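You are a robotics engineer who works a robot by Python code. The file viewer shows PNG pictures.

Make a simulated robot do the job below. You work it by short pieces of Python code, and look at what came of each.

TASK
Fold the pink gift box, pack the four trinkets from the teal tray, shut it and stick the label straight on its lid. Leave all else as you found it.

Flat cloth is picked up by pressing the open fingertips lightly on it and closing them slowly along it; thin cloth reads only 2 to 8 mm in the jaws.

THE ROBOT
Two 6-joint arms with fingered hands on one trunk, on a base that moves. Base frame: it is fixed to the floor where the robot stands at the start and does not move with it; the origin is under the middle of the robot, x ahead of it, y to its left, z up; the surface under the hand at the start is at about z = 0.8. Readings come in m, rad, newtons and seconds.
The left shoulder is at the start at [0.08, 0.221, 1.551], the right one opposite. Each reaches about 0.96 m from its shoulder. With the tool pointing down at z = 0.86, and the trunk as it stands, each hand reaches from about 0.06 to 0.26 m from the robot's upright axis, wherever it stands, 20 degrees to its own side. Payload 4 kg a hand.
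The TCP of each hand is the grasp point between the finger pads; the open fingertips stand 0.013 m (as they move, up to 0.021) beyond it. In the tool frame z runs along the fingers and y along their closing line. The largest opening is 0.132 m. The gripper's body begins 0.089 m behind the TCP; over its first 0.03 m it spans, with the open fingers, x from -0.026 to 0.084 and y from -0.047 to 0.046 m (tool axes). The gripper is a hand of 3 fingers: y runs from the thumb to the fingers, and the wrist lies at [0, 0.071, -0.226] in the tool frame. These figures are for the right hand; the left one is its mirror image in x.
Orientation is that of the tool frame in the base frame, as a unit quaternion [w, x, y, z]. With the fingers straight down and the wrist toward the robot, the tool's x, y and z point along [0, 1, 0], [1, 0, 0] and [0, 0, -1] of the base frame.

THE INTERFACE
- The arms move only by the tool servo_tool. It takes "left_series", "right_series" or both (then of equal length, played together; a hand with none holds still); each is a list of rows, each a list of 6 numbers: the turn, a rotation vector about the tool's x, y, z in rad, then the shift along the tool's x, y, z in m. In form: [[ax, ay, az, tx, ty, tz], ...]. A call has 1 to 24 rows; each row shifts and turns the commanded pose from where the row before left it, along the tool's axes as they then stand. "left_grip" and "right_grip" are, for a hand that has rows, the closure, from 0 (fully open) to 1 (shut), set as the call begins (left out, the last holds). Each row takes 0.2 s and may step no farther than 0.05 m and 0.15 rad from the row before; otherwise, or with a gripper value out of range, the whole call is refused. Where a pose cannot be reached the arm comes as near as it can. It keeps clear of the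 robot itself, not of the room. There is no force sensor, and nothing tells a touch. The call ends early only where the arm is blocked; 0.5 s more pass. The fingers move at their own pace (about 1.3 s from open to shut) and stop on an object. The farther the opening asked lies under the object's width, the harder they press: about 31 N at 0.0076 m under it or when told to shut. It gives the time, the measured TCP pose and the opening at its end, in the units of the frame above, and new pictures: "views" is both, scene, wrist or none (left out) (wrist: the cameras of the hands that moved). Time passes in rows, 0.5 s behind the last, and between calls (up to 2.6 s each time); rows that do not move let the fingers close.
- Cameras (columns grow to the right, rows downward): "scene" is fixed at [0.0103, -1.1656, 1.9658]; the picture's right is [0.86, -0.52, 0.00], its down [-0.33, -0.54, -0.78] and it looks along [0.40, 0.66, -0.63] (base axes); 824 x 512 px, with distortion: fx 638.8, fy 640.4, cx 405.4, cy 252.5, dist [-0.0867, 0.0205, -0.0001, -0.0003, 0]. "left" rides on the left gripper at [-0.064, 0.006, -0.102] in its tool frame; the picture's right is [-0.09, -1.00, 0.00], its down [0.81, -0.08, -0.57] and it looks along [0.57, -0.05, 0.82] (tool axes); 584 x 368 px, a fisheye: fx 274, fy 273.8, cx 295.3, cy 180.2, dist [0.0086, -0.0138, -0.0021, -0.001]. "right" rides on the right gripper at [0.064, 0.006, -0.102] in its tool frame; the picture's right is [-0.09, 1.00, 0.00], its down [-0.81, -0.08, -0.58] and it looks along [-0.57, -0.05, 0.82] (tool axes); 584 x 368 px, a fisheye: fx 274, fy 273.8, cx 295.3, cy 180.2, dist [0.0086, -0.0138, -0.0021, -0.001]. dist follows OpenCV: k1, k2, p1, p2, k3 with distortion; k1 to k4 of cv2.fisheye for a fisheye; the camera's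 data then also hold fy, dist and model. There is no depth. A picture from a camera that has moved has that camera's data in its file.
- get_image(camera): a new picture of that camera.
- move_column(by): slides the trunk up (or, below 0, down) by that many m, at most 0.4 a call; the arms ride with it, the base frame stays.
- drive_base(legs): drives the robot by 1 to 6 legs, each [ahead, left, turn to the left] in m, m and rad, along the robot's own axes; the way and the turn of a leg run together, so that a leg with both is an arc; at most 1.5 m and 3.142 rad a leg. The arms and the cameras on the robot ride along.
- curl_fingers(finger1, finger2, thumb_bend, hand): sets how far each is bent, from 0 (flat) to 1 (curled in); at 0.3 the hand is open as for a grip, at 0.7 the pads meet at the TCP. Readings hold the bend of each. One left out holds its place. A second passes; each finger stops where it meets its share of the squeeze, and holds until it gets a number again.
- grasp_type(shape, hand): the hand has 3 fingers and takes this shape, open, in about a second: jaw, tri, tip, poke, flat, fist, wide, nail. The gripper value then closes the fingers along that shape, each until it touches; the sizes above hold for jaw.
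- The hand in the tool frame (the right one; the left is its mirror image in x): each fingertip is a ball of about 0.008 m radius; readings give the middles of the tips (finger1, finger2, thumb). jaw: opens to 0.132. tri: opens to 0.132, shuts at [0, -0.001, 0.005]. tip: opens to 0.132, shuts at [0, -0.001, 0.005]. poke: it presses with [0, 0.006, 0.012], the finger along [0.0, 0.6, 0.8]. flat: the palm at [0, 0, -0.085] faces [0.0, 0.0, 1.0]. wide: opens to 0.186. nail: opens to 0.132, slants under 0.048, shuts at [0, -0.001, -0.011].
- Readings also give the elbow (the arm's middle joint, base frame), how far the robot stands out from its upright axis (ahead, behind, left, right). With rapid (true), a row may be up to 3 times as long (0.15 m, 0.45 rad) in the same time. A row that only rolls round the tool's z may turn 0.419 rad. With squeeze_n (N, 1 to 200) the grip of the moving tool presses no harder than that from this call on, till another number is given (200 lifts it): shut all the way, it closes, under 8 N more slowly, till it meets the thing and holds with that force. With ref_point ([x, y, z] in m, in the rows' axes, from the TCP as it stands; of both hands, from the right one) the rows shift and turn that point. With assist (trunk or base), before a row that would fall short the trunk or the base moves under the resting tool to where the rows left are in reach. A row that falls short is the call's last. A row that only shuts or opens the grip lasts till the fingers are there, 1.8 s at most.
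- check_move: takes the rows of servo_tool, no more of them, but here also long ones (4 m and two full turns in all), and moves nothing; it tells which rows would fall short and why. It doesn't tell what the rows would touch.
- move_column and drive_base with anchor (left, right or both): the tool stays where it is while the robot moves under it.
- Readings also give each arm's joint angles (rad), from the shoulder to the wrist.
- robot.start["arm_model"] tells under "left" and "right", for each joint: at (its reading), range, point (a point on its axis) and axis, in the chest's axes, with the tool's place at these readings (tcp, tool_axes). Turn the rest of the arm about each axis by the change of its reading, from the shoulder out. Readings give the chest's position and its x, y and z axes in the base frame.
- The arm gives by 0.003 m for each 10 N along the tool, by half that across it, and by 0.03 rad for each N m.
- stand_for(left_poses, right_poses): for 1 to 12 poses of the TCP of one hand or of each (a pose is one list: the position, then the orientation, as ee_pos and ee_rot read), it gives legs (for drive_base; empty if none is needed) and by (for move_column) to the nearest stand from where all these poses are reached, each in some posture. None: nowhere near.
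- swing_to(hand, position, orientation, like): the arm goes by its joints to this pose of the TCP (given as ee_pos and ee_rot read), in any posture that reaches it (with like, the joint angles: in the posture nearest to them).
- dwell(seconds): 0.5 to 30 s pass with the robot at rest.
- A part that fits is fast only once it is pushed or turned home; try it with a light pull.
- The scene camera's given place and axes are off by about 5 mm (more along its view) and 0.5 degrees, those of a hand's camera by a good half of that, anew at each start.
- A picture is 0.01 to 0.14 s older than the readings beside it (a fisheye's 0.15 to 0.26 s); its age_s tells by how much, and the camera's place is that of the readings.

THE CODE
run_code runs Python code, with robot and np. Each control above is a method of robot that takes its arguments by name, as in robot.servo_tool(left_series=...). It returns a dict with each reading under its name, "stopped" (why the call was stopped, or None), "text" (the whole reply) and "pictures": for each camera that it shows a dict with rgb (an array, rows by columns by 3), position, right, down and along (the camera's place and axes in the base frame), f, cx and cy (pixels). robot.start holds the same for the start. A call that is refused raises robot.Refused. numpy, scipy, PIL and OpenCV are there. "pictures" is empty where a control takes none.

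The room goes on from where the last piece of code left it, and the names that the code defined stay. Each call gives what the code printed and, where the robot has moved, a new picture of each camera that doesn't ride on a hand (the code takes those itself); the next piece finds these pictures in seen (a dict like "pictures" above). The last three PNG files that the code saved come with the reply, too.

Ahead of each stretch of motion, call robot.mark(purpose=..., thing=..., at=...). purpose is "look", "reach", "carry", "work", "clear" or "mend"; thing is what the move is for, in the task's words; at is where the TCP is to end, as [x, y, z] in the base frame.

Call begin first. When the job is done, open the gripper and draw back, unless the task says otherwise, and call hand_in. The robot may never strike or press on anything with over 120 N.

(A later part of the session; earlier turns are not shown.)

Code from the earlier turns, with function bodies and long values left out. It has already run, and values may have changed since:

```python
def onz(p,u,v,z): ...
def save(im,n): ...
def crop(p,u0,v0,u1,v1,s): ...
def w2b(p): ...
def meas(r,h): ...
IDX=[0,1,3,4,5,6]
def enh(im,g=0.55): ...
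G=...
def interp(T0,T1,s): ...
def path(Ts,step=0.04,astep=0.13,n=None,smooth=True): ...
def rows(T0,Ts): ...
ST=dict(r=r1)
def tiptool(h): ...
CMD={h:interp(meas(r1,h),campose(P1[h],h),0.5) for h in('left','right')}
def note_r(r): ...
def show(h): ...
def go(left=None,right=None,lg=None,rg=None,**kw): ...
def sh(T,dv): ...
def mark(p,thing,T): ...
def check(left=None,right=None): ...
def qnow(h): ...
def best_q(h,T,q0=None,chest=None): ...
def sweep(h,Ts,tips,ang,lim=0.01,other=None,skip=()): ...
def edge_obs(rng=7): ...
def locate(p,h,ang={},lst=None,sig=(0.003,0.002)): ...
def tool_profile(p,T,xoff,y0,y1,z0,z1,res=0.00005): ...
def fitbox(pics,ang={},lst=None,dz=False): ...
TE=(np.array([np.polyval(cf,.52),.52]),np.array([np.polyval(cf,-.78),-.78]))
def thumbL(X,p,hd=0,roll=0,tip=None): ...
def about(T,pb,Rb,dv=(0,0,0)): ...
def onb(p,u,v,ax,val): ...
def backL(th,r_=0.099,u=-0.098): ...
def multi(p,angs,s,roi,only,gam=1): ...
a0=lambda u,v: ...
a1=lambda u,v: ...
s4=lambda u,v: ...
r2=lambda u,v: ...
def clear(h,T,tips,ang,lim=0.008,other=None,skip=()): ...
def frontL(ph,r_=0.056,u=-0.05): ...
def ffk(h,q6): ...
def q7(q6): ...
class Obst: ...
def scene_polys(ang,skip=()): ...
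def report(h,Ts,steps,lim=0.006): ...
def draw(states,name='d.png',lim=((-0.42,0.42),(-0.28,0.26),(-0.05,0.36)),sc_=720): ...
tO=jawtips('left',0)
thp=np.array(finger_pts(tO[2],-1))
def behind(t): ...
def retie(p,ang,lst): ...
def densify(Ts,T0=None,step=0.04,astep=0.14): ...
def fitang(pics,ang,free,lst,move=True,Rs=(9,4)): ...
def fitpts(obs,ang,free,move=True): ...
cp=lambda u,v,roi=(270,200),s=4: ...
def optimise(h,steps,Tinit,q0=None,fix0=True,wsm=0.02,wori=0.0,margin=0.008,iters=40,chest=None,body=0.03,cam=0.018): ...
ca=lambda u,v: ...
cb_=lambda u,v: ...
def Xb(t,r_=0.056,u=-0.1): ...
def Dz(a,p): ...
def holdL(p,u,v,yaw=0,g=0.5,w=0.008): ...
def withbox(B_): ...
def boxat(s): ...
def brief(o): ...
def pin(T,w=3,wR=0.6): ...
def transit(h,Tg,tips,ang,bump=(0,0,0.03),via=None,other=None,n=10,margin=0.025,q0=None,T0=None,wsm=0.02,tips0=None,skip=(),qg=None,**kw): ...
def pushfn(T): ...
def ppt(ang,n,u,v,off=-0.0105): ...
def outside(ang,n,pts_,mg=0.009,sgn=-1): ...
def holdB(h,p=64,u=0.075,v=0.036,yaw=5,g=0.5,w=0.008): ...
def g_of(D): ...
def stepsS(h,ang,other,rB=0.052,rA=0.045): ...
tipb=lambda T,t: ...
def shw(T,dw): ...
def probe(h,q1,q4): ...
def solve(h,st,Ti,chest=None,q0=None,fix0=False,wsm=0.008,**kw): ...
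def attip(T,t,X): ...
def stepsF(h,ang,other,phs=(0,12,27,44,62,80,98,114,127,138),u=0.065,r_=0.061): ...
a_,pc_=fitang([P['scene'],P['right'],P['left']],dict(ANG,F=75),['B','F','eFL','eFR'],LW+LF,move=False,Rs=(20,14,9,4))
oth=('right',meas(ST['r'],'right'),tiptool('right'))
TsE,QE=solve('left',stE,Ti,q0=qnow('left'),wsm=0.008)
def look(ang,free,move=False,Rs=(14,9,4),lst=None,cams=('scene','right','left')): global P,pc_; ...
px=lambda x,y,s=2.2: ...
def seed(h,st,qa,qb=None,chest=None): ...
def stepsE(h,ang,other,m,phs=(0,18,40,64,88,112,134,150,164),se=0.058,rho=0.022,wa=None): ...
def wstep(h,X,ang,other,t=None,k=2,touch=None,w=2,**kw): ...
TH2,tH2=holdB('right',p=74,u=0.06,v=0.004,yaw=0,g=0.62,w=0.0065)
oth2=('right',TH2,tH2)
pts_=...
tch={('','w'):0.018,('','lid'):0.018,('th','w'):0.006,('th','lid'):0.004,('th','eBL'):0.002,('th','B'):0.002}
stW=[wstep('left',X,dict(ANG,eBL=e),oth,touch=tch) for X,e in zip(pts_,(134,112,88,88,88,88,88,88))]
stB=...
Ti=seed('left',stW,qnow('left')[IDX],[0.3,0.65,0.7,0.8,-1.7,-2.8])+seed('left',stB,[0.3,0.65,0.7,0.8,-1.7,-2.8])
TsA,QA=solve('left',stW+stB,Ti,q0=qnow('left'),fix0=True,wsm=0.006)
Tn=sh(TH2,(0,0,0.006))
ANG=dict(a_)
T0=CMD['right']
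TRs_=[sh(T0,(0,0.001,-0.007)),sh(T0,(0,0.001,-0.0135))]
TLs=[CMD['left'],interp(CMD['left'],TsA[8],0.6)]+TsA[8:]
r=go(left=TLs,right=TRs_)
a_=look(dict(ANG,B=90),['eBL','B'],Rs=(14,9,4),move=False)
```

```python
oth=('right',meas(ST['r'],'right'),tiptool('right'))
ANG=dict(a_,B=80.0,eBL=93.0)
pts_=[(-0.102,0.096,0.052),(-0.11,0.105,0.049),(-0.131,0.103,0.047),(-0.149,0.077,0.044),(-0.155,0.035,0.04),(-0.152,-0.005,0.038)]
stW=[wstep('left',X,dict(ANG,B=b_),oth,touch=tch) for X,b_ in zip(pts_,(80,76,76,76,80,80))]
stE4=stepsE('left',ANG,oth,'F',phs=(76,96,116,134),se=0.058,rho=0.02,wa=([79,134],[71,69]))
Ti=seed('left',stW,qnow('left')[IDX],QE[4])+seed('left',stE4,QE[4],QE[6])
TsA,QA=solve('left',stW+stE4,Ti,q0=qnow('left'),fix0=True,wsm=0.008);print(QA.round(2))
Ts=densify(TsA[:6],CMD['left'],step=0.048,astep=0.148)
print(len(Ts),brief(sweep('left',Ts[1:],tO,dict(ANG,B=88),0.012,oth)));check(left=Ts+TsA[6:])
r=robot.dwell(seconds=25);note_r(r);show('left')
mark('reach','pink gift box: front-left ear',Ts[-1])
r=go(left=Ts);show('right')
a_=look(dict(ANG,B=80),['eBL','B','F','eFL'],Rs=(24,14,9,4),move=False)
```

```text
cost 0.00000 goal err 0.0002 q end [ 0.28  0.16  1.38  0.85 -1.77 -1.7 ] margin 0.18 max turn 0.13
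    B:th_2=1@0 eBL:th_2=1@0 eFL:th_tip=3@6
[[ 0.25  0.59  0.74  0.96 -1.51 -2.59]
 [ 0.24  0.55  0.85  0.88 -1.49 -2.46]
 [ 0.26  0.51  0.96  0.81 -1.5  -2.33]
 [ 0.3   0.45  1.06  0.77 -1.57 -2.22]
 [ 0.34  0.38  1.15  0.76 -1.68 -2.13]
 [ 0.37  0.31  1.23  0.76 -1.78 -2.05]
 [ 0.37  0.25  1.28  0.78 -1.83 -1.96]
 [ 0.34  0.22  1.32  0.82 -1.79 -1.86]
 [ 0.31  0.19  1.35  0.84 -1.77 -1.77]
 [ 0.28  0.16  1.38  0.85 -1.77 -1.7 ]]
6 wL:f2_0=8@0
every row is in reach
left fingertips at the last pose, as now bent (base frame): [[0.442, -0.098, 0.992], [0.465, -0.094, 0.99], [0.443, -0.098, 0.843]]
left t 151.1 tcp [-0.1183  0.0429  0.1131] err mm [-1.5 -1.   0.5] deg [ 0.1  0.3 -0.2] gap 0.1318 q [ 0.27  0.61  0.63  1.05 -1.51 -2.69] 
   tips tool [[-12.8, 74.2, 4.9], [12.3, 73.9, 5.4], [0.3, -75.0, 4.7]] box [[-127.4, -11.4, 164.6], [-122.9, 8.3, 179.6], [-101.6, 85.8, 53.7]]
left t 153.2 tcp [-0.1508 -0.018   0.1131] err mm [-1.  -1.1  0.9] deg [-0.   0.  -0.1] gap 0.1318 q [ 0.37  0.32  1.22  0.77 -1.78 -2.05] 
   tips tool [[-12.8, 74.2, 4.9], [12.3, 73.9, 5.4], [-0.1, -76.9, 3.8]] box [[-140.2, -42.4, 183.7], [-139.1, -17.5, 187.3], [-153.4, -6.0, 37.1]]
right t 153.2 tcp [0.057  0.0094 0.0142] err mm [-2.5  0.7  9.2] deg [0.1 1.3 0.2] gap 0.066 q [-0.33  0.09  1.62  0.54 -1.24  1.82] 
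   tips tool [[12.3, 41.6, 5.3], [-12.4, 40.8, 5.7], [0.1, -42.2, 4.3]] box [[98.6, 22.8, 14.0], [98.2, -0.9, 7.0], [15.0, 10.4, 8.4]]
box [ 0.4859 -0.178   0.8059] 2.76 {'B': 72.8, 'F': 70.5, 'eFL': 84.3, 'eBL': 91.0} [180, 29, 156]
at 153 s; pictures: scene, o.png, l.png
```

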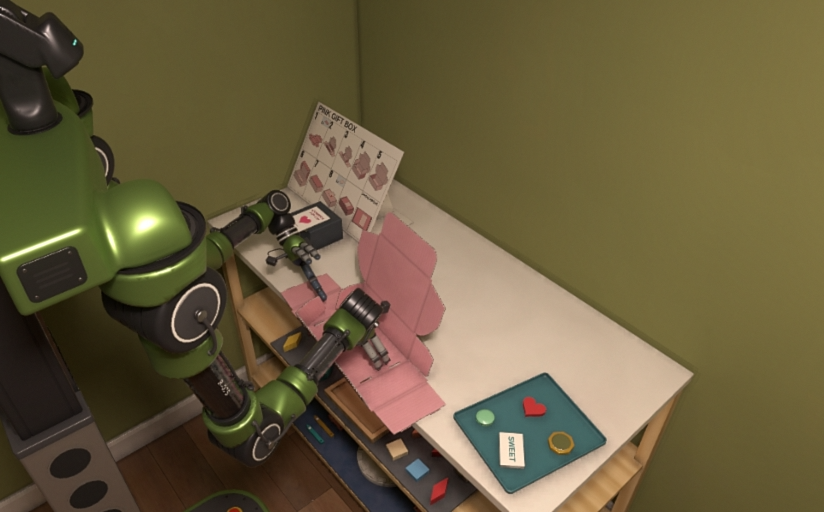

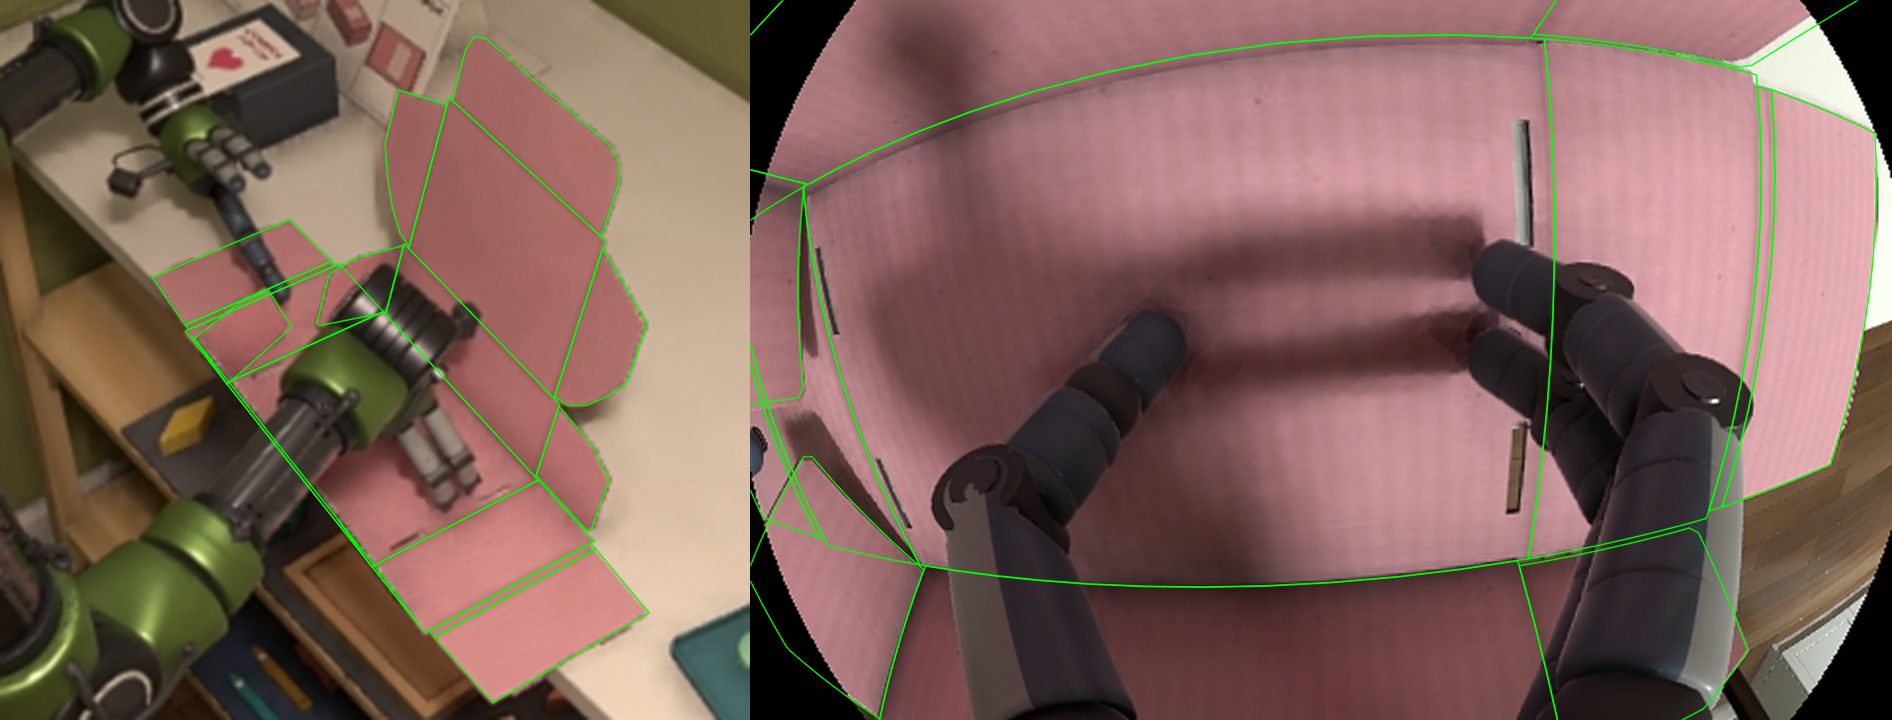

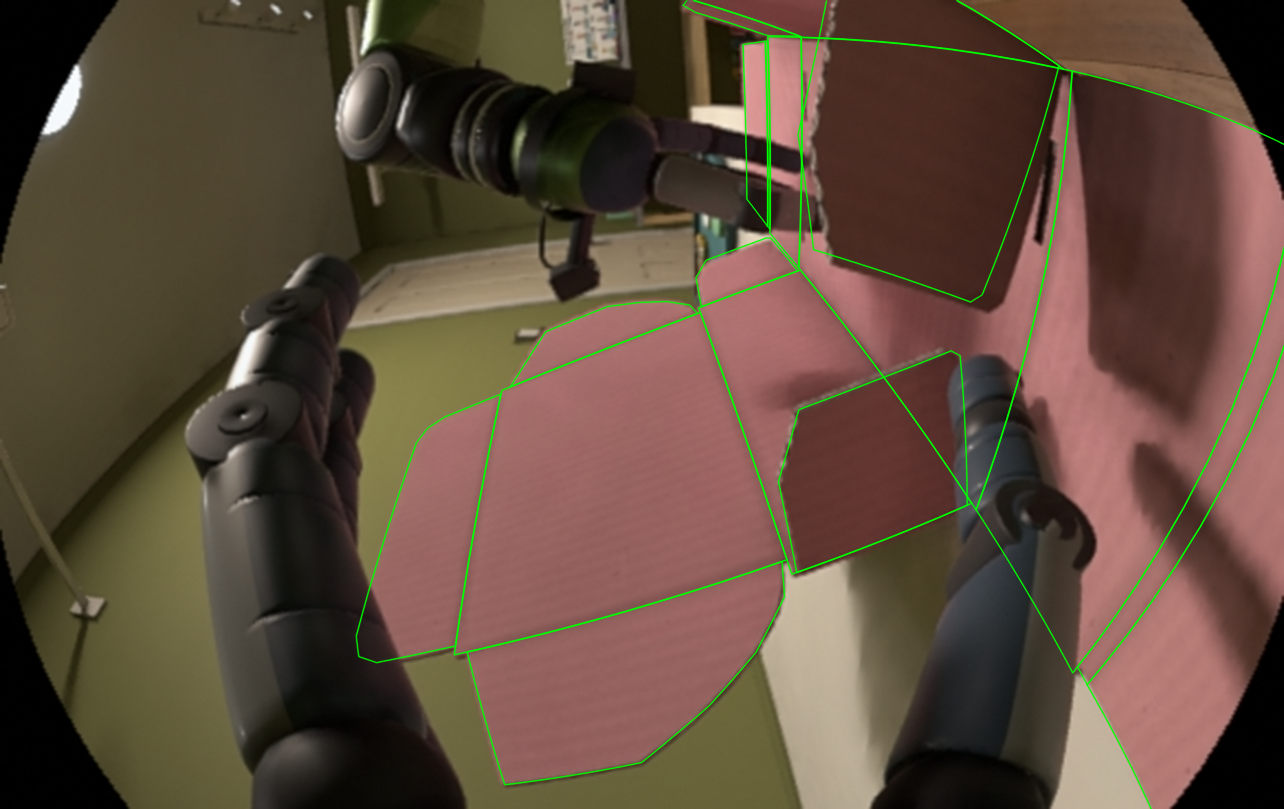

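```python
ANG=dict(a_,eFL=81.0,eBL=91.0)
stE4=stepsE('left',ANG,oth,'F',phs=(78,100,122,140,150,158),se=0.058,rho=0.02,wa=([79,158],[71,68]))
TsE4,QE4=solve('left',stE4,seed('left',stE4,qnow('left')[IDX],QE[8]),q0=qnow('left'),fix0=True,wsm=0.008)
Ts=densify(TsE4,CMD['left'],step=0.048,astep=0.148);print(len(Ts))
mark('work','pink gift box: set the front-left ear',Ts[-1])
r=go(left=Ts)
r=robot.dwell(seconds=5);note_r(r)
a_=look(dict(ANG,eFL=157,F=68),['F'],Rs=(9,4),move=False)
```

```text
cost 0.00000 goal err 0.0000 q end [ 0.24  0.18  1.32  0.84 -1.8  -1.85] margin 0.18 max turn 0.04
    eFL:th_tip=2@0
6
left t 155.1 tcp [-0.0717 -0.0556  0.1071] err mm [-2.1 -0.5  1.8] deg [ 0.1  0.1 -0.1] gap 0.1318 q [ 0.24  0.18  1.33  0.84 -1.8  -1.85] 
   tips tool [[-12.8, 74.2, 4.9], [12.3, 73.9, 5.4], [0.1, -75.6, 3.2]] box [[-68.1, -68.3, 181.4], [-67.0, -43.2, 181.0], [-67.4, -55.8, 31.6]]
box [ 0.4859 -0.178   0.8059] 2.76 {'B': 72.8, 'F': 68.5, 'eFL': 157.0, 'eBL': 91.0} [166, 43, 71]
at 160 s; pictures: scene, o.png, l.png
```

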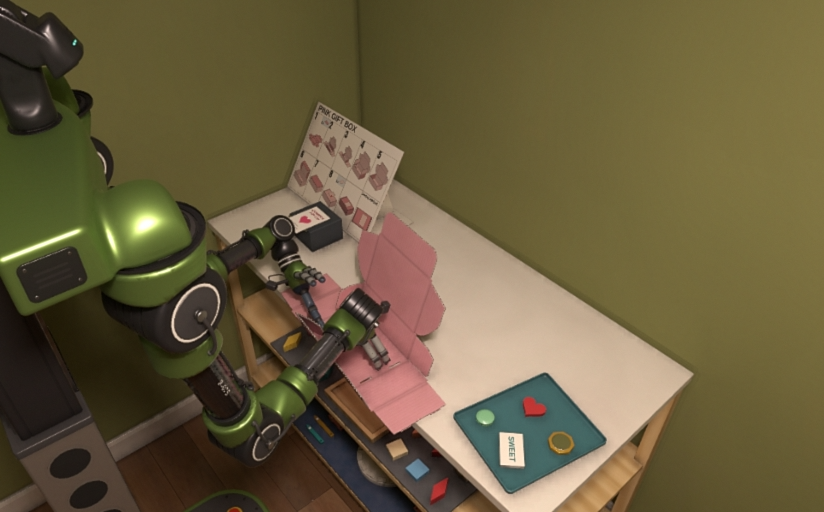

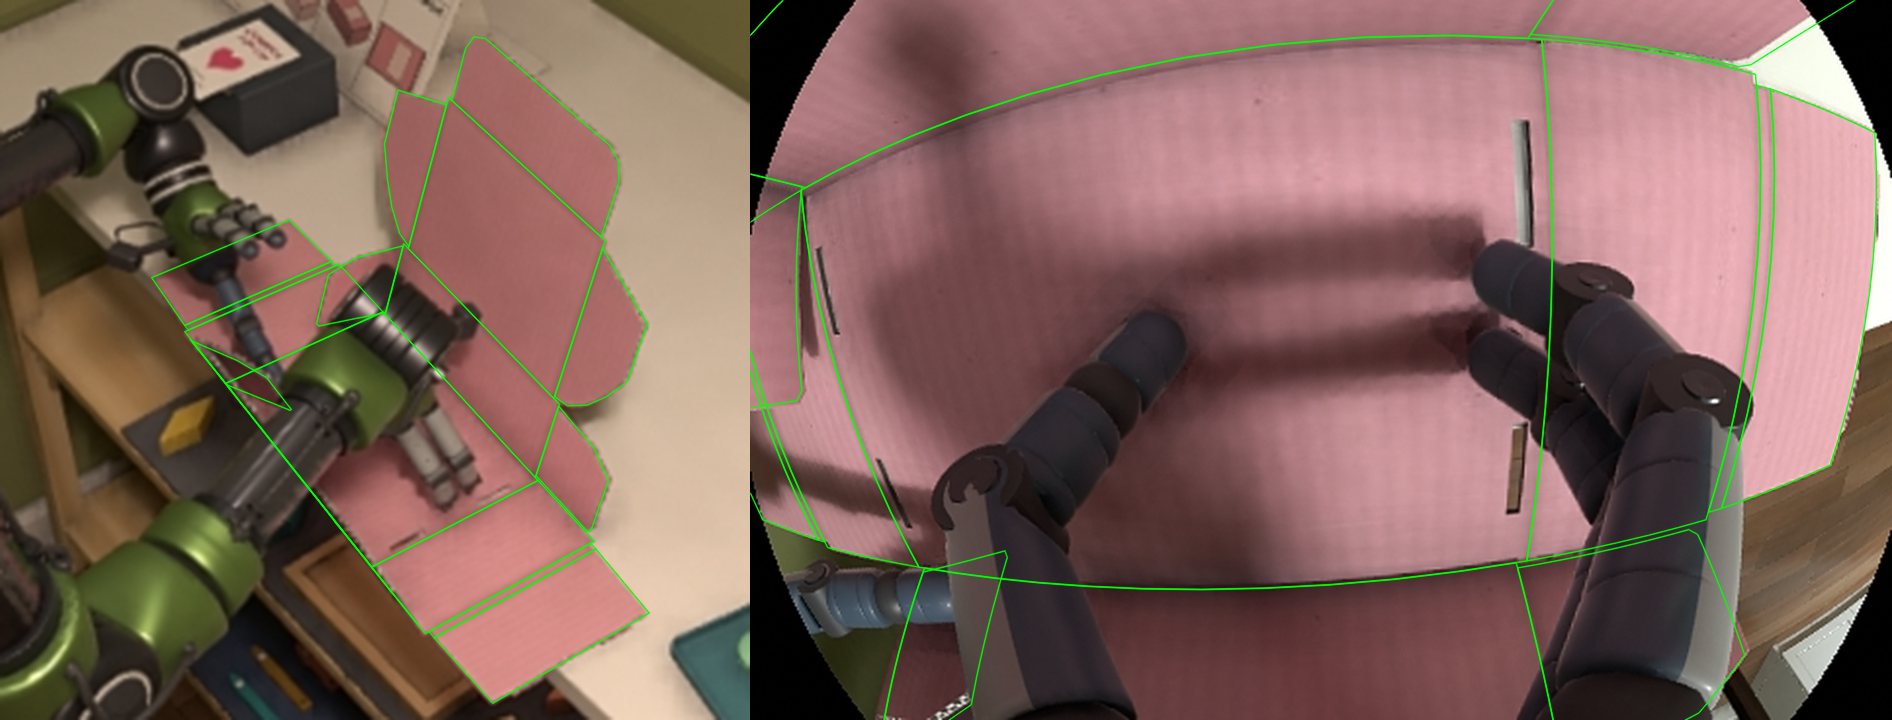

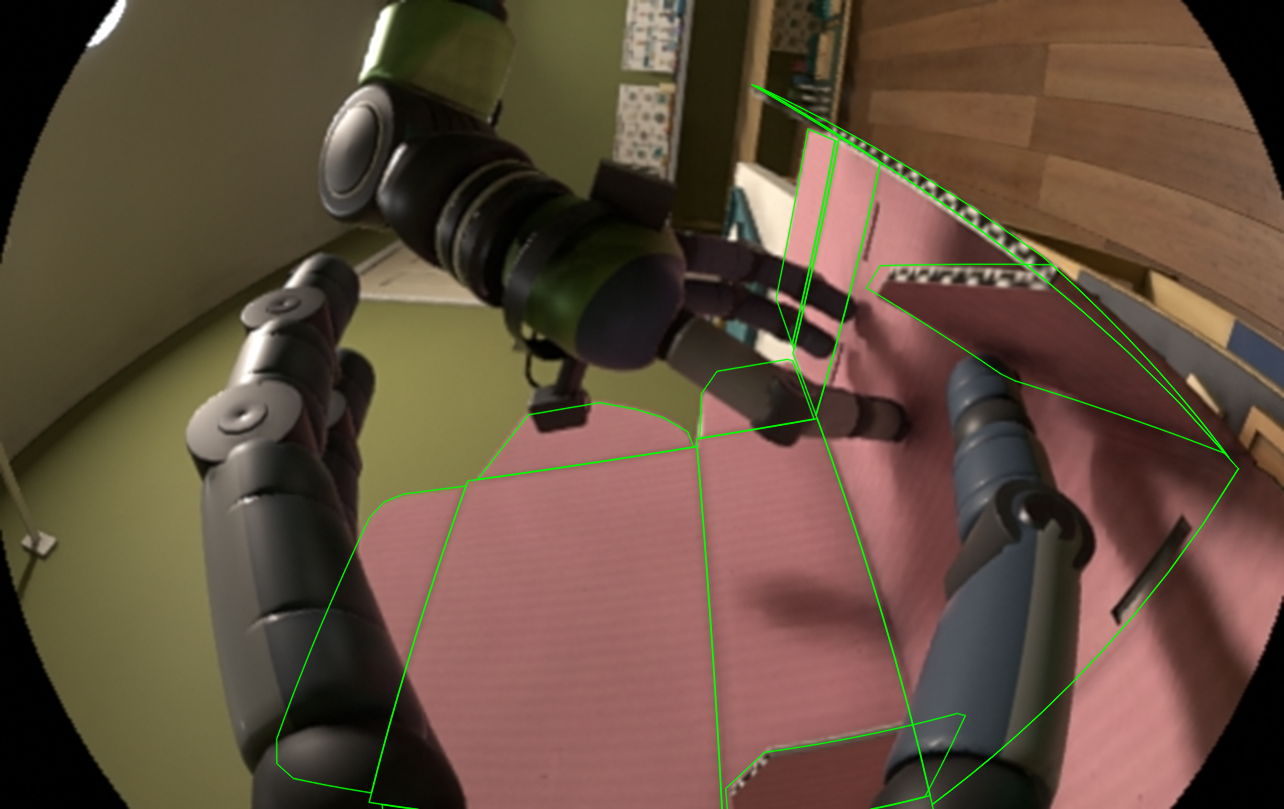

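```python
ANG=dict(ANG,F=69.0,eFL=90.0)
tch={('','w'):0.018,('','lid'):0.018,('th','eFL'):0.001,('th','F'):0.001}
pts_=[(-0.083,-0.037,0.037),(-0.104,-0.027,0.04),(-0.13,-0.03,0.042),(-0.143,-0.058,0.045),(-0.144,-0.088,0.048),(-0.132,-0.112,0.048),(-0.112,-0.119,0.048)]
stW=[wstep('left',X,dict(ANG,eFL=e),oth,touch=tch) for X,e in zip(pts_,(134,112,90,90,90,90,90))]
stF4=[wstep('left',ppt(dict(ANG,F=f),'F',-0.093,-G['b']-0.055,o),dict(ANG,F=f),oth,touch=tch) for f,o in ((70,-0.013),(80,-0.0105),(89,-0.0105),(79,-0.014))]
A4=dict(ANG,F=80)
ed=np.polyfit(*w2b([np.r_[t,0.8] for t in TE])[:,:2].T,1);print('edge',ed)
uI=-0.236;vI=np.polyval(ed,uI)-0.0095
pts2=[(-0.115,-0.118,0.042),(-0.152,-0.122,0.026),(-0.19,-0.116,0.004),(-0.222,-0.103,-0.014),(uI,vI-0.014,-0.018)]
stW2=[wstep('left',X,A4,oth,touch=tch) for X in pts2]
stW2[-1]['fn']=outside({}, 'iL',thp[1:3],np.array([0.017,0.017]))
st=stW+stF4+stW2
Ti=seed('left',stW+stF4,qnow('left')[IDX],[0.5,-0.15,1.5,1.15,-1.7,-1.6])+seed('left',stW2,[0.5,-0.15,1.5,1.15,-1.7,-1.6],[0.5,-0.3,1.45,1.45,-1.0,-1.4])
TsA,QA=solve('left',st,Ti,q0=qnow('left'),fix0=True,wsm=0.008);print(QA.round(2))
TH3,tH3=holdB('right',p=80,u=-0.11,v=-0.006,yaw=0,g=0.3,w=0.0065);oth3=('right',TH3,tH3)
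print(w2b(tH3@TH3[:3,:3].T+TH3[:3,3]).round(4),best_q('right',TH3)[IDX].round(2),brief(clear('right',TH3,tH3,A4,0.03,skip=('base',))))
draw([(st[9]['ang'],[('left',TsA[9],tO),oth]),(A4,[('left',TsA[-1],tO),oth3])],sc_=600,lim=((-0.52,0.32),(-0.34,0.2),(-0.08,0.33)))
```

```text
edge [ 0.1087 -0.0369]
cost 0.00000 goal err 0.0000 q end [ 0.85  0.06  1.07  1.15 -1.6  -2.19] margin 0.18 max turn 0.14
    eFL:th_tip=5@0 F:th_tip=2@8
[[ 0.3   0.17  1.35  0.89 -1.73 -1.91]
 [ 0.35  0.15  1.36  0.92 -1.68 -1.98]
 [ 0.43  0.12  1.39  0.94 -1.67 -2.05]
 [ 0.5   0.09  1.41  0.98 -1.73 -2.13]
 [ 0.56  0.05  1.42  1.02 -1.79 -2.21]
 [ 0.58  0.01  1.42  1.07 -1.83 -2.26]
 [ 0.56 -0.02  1.39  1.12 -1.81 -2.28]
 [ 0.51 -0.03  1.36  1.19 -1.75 -2.28]
 [ 0.51 -0.02  1.34  1.23 -1.72 -2.27]
 [ 0.5  -0.01  1.31  1.26 -1.7  -2.26]
 [ 0.52 -0.01  1.27  1.27 -1.74 -2.26]
 [ 0.6  -0.01  1.24  1.22 -1.8  -2.27]
 [ 0.7   0.01  1.21  1.16 -1.81 -2.26]
 [ 0.78  0.04  1.17  1.1  -1.76 -2.25]
 [ 0.83  0.06  1.13  1.09 -1.67 -2.22]
 [ 0.85  0.06  1.07  1.15 -1.6  -2.19]]
[[-0.0554  0.0118  0.0106]
 [-0.0553 -0.0118  0.0065]
 [-0.1647 -0.0002  0.0065]] [-0.61  0.36  1.29  0.47 -1.1   2.1 ] eFL:knob=19@None oL:th_tip=-2@None sL:th_2=22@None iL:th_2=28@None table:f2_tip=0@None
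at 160 s; pictures: d.png
```

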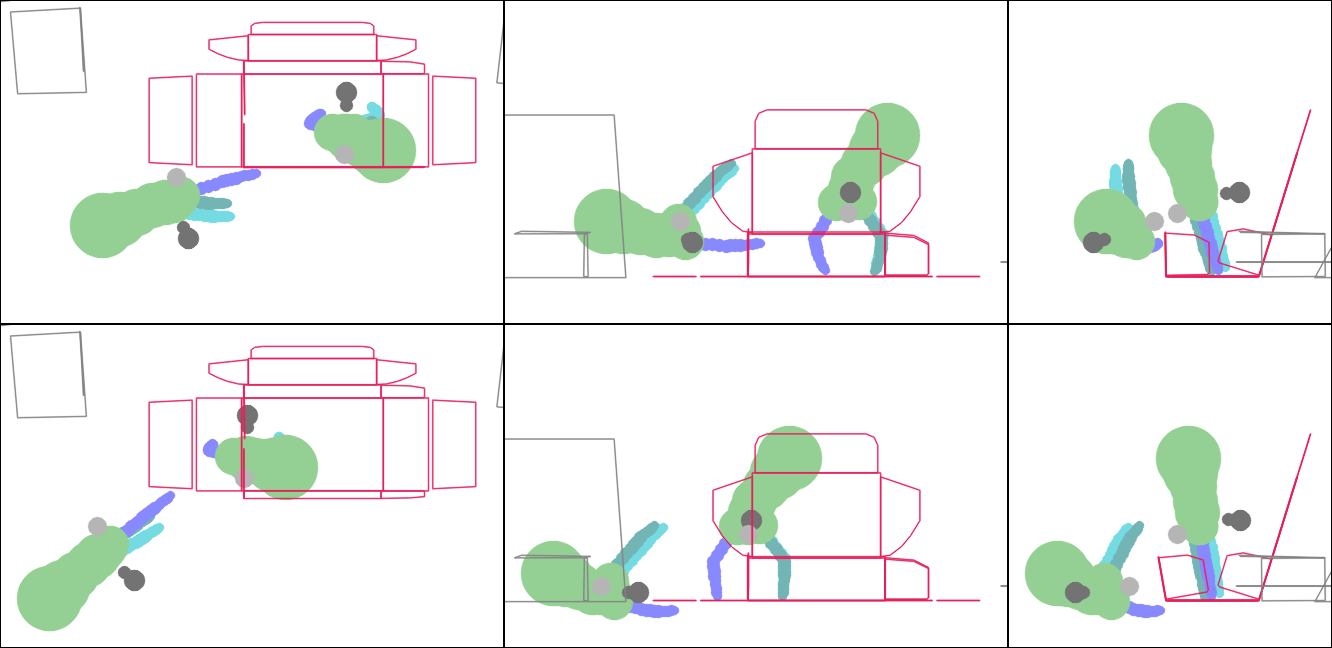

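```python
Ts=densify(TsA[:11],CMD['left'],step=0.048,astep=0.148);print(len(Ts));check(left=Ts+TsA[11:])
mark('work','pink gift box: stand the front wall upright',Ts[-1])
r=go(left=Ts)
a_=look(dict(ANG,eFL=90,F=79),['F','eFL','B','eBL'],Rs=(14,9,4),move=False)
```

```text
11
every row is in reach
left fingertips at the last pose, as now bent (base frame): [[0.334, 0.07, 0.927], [0.352, 0.086, 0.93], [0.388, 0.055, 0.788]]
left t 163.6 tcp [-0.1226 -0.1302  0.1133] err mm [ 0.3  0.7 -0.4] deg [-0.2  0.1  0. ] gap 0.1319 q [ 0.52 -0.01  1.27  1.27 -1.73 -2.26] 
   tips tool [[-12.8, 74.2, 4.9], [12.3, 73.9, 5.4], [0.1, -75.6, 3.2]] box [[-140.7, -169.7, 175.0], [-146.7, -146.5, 182.5], [-93.4, -100.8, 50.0]]
box [ 0.4859 -0.178   0.8059] 2.76 {'B': 72.6, 'F': 74.9, 'eFL': 91.5, 'eBL': 92.7} [172, 36, 77]
at 164 s; pictures: scene, o.png, l.png
```

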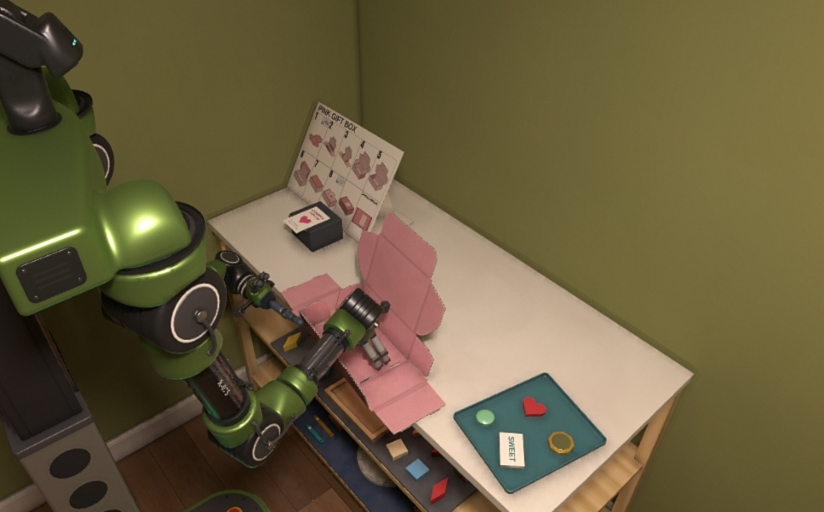

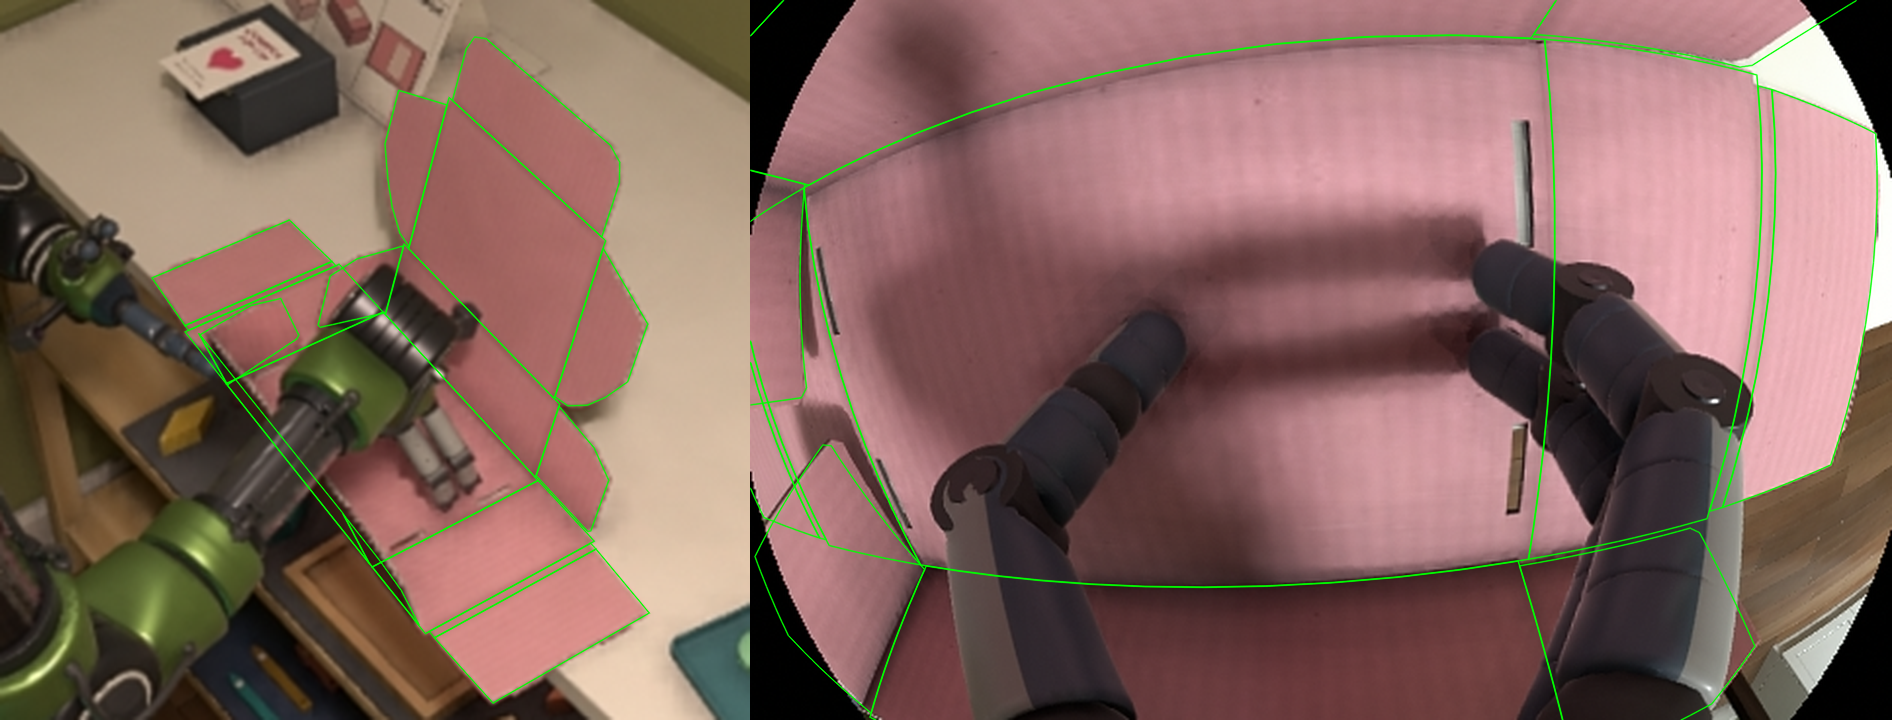

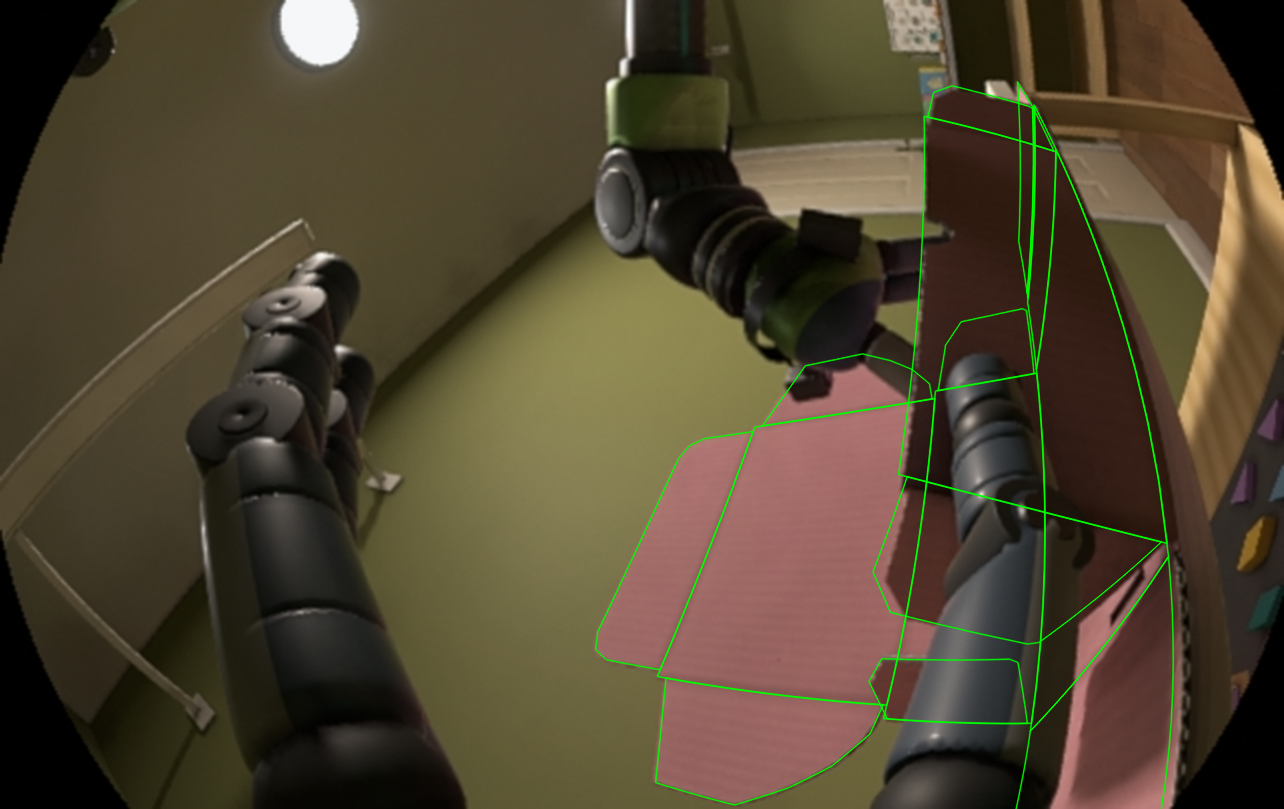

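```python
ANG=dict(a_,F=78.0,eFL=91.0,eBL=91.0)
T0=CMD['right'];Tn=sh(TH3,(0,0,0.007))
W=[T0,sh(T0,(0,0,0.022)),sh(interp(T0,Tn,0.22),(0,0,0.07)),sh(interp(T0,Tn,0.58),(0,0,0.098)),sh(interp(T0,Tn,0.9),(0,0,0.092)),sh(Tn,(0,0,0.05)),sh(Tn,(0,0,0.015)),Tn]
TRs_=path(W,0.04)
TLs=densify(TsA[11:],CMD['left'],step=0.048,astep=0.148)
print(len(TRs_),brief(sweep('right',TRs_[1:],tH3,ANG,0.02,[('left',TLs[min(i+1,len(TLs)-1)],tO) for i in range(len(TRs_)-1)])))
ck=robot.check_move(left_series=rows(CMD['left'],TLs+[TLs[-1]]*(len(TRs_)-len(TLs))),right_series=rows(CMD['right'],TRs_))['text'];print(ck)
if 'every row is in reach' in ck:
    mark('reach','pink gift box: left inner wall',TLs[-1])
    r=go(left=TLs,right=TRs_,rg=0.3)
    a_=look(ANG,['F','eFL','B','eBL'],Rs=(9,4),move=True)
```

```text
8 base:f2_tip=5@6 oL:th_tip=5@6 table:f2_tip=7@6
every row is in reach
left fingertips at the last pose, as now bent (base frame): [[0.334, 0.07, 0.927], [0.352, 0.086, 0.93], [0.388, 0.055, 0.788]]
right fingertips at the last pose, as now bent (base frame): [[0.495, -0.109, 0.823], [0.472, -0.11, 0.819], [0.479, -0.026, 0.82]]
left t 166.7 tcp [-0.2538 -0.1099  0.0534] err mm [-1.3  0.7  2.4] deg [-0.2  0.3  0. ] gap 0.1319 q [ 0.85  0.05  1.09  1.15 -1.6  -2.18] 
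   tips tool [[-12.8, 74.2, 4.9], [12.3, 73.9, 5.4], [0.1, -75.6, 3.2]] box [[-255.0, -139.0, 123.0], [-270.1, -119.1, 126.1], [-238.3, -85.8, -16.6]]
right t 166.7 tcp [-0.111  -0.0006  0.0194] err mm [-1.3  0.3  0.4] deg [ 0.1  0.2 -0. ] gap 0.0922 q [-0.62  0.36  1.27  0.45 -1.1   2.11] 
   tips tool [[12.0, 53.5, 4.7], [-12.0, 54.6, 5.2], [-0.5, -56.2, 3.4]] box [[-57.4, 12.1, 18.1], [-56.2, -11.5, 13.5], [-167.1, -0.5, 14.6]]
box [ 0.4841 -0.179   0.8059] 3.06 {'B': 72.7, 'F': 82.0, 'eFL': 92.3, 'eBL': 91.3} [165, 46, 92]
at 167 s; pictures: scene, o.png, l.png
```

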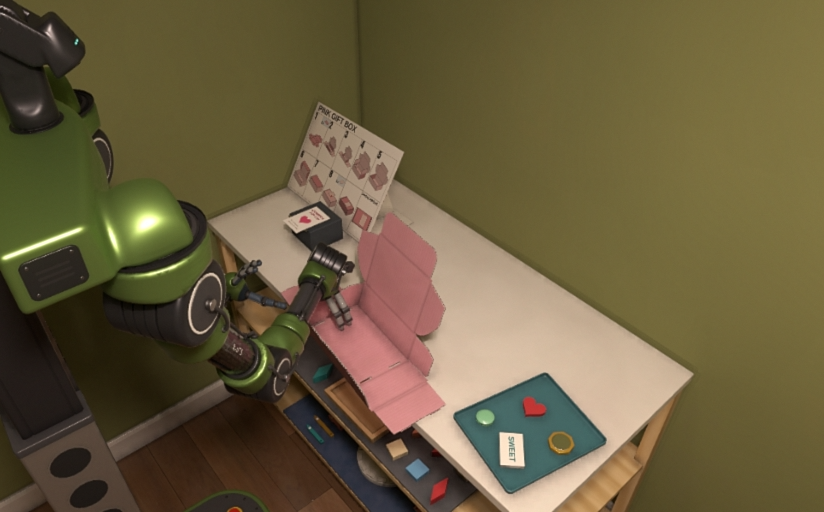

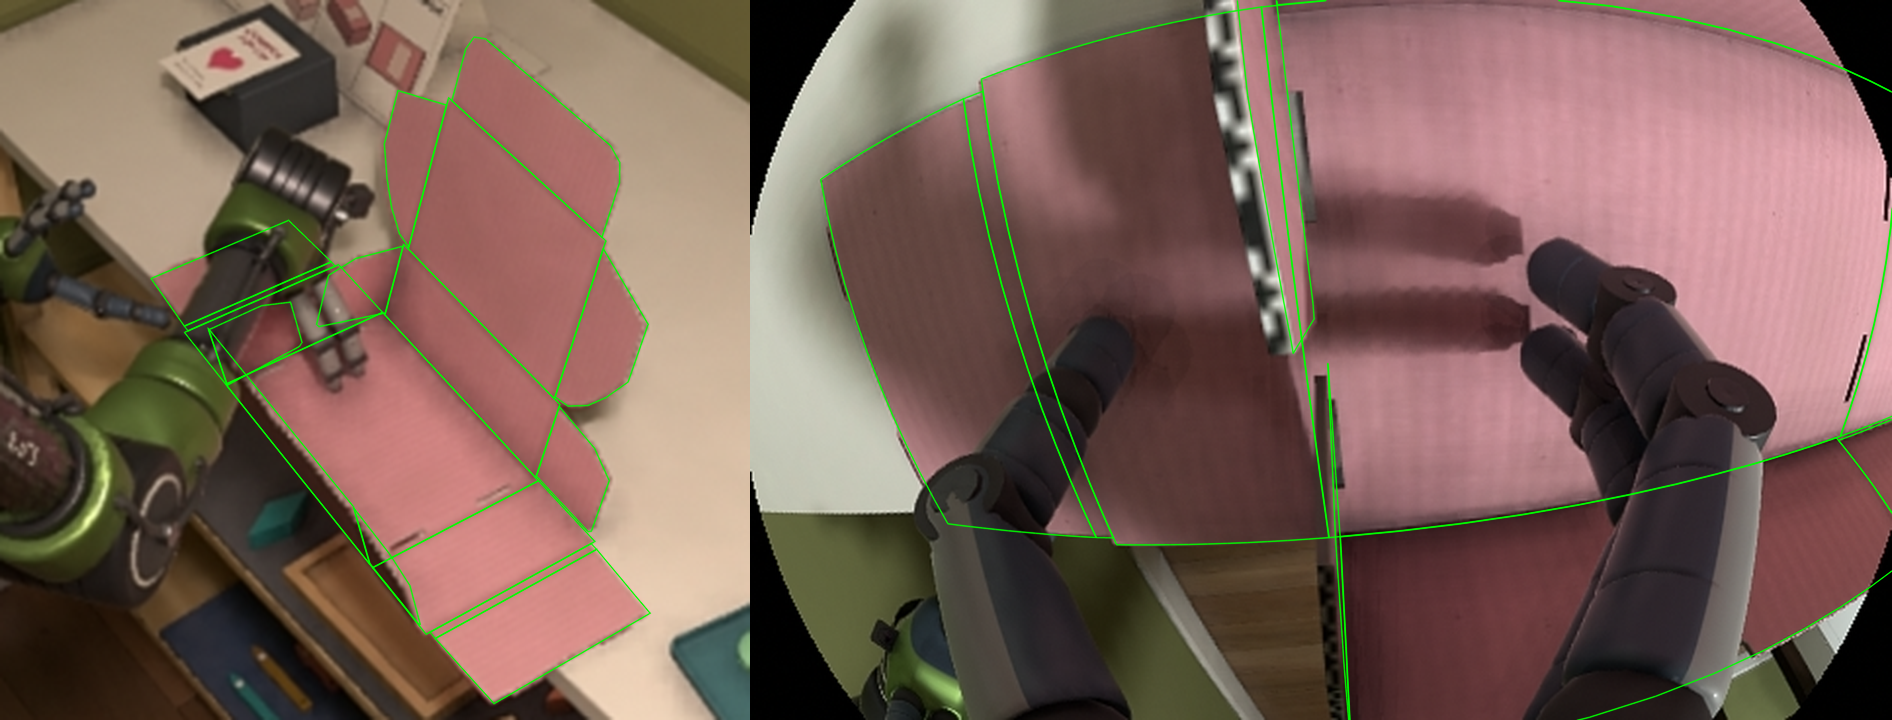

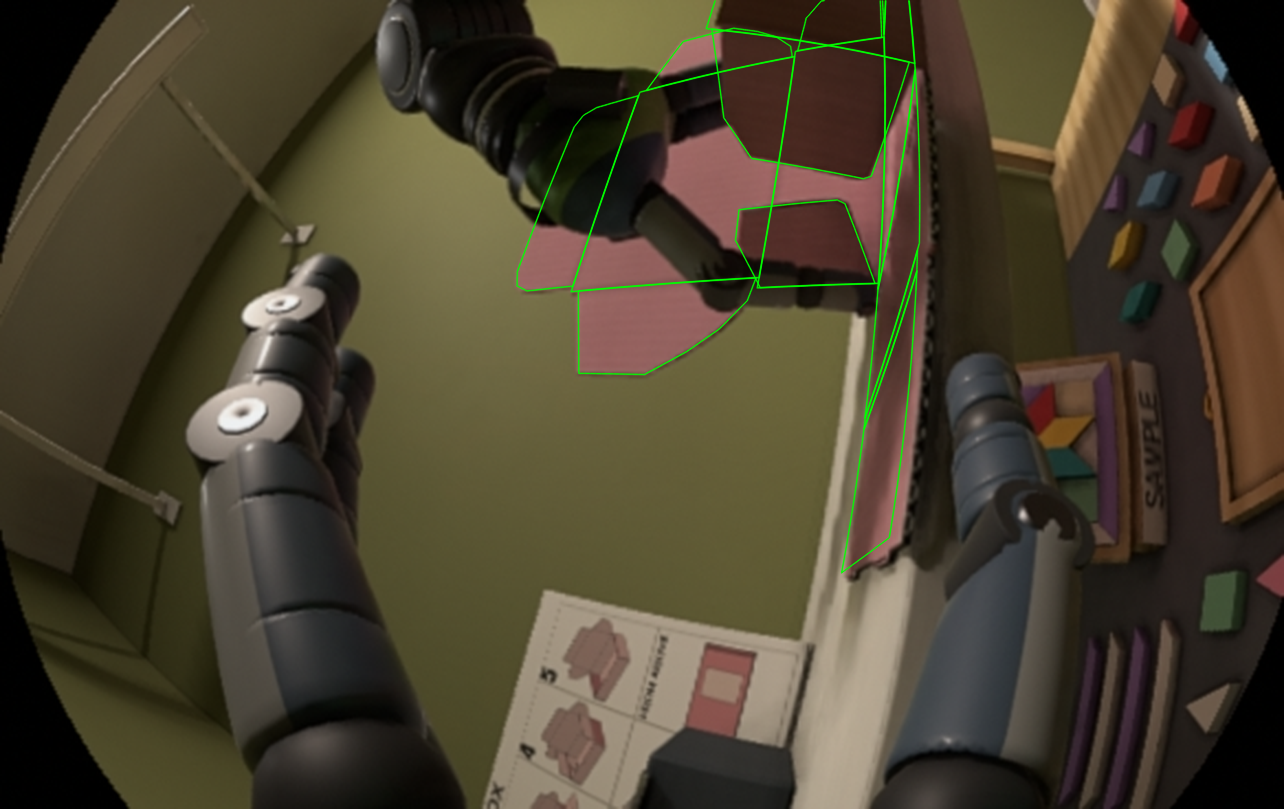

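```python
R_=pc_['right'];g_=R_['rgb'].astype(float).mean(2)
for x in (14,30,50,70,82):
    col=g_[250:275,x];k=np.argmin(np.diff(col));y=250+k+0.5
    print(x,y,w2b(onz(R_,np.array([x,y]),0.8025)).round(4), np.polyval(ed,w2b(onz(R_,np.array([x,y]),0.8025))[0]).round(4))
for q_ in ((1047-750,531),(1114-750,544),(1140-750,545),(1300-750,540)):
    print('board',w2b(onz(R_,px(*q_,720/368),0.8045)).round(4))
ed=np.polyfit(*w2b([np.r_[t,0.8] for t in TE])[:,:2].T,1);print(ed)
save(enh(crop(R_,0,200,260,330,6),0.8),'r.png')
```

```text
Traceback (most recent call last):
  File "code123", line 4, in <module>
    print(x,y,w2b(onz(R_,np.array([x,y]),0.8025)).round(4), np.polyval(ed,w2b(onz(R_,np.array([x,y]),0.8025))[0]).round(4))
                  ~~~^^^^^^^^^^^^^^^^^^^^^^^^^^^
TypeError: onz() missing 1 required positional argument: 'z'
at 167 s; pictures: none, as the robot has not moved
```

```python
for x in (14,30,50,70,82):
    col=g_[250:275,x];k=np.argmin(np.diff(col));y=250+k+0.5
    X=w2b(onz(R_,x,y,0.8025));print(x,y,X.round(4), np.polyval(ed,X[0]).round(4))
for q_ in ((1047-750,531),(1114-750,544),(1140-750,545),(1300-750,540)):
    print('board',w2b(onz(R_,*px(*q_,720/368),0.8045)).round(4))
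ed=np.polyfit(*w2b([np.r_[t,0.8] for t in TE])[:,:2].T,1);print(ed)
save(enh(crop(R_,0,200,260,330,6),0.8),'r.png')
```

```text
14 261.5 [-0.4578 -0.0841 -0.0034] -0.0866
30 261.5 [-0.404  -0.0783 -0.0034] -0.0808
50 262.5 [-0.3557 -0.0748 -0.0034] -0.0755
70 261.5 [-0.3167 -0.0702 -0.0034] -0.0713
82 261.5 [-0.2978 -0.0688 -0.0034] -0.0692
board [-0.2218 -0.0727 -0.0014]
board [-0.1953 -0.0785 -0.0014]
board [-0.185  -0.0789 -0.0014]
board [-0.1277 -0.0791 -0.0014]
[ 0.1035 -0.0348]
at 167 s; pictures: r.png
```

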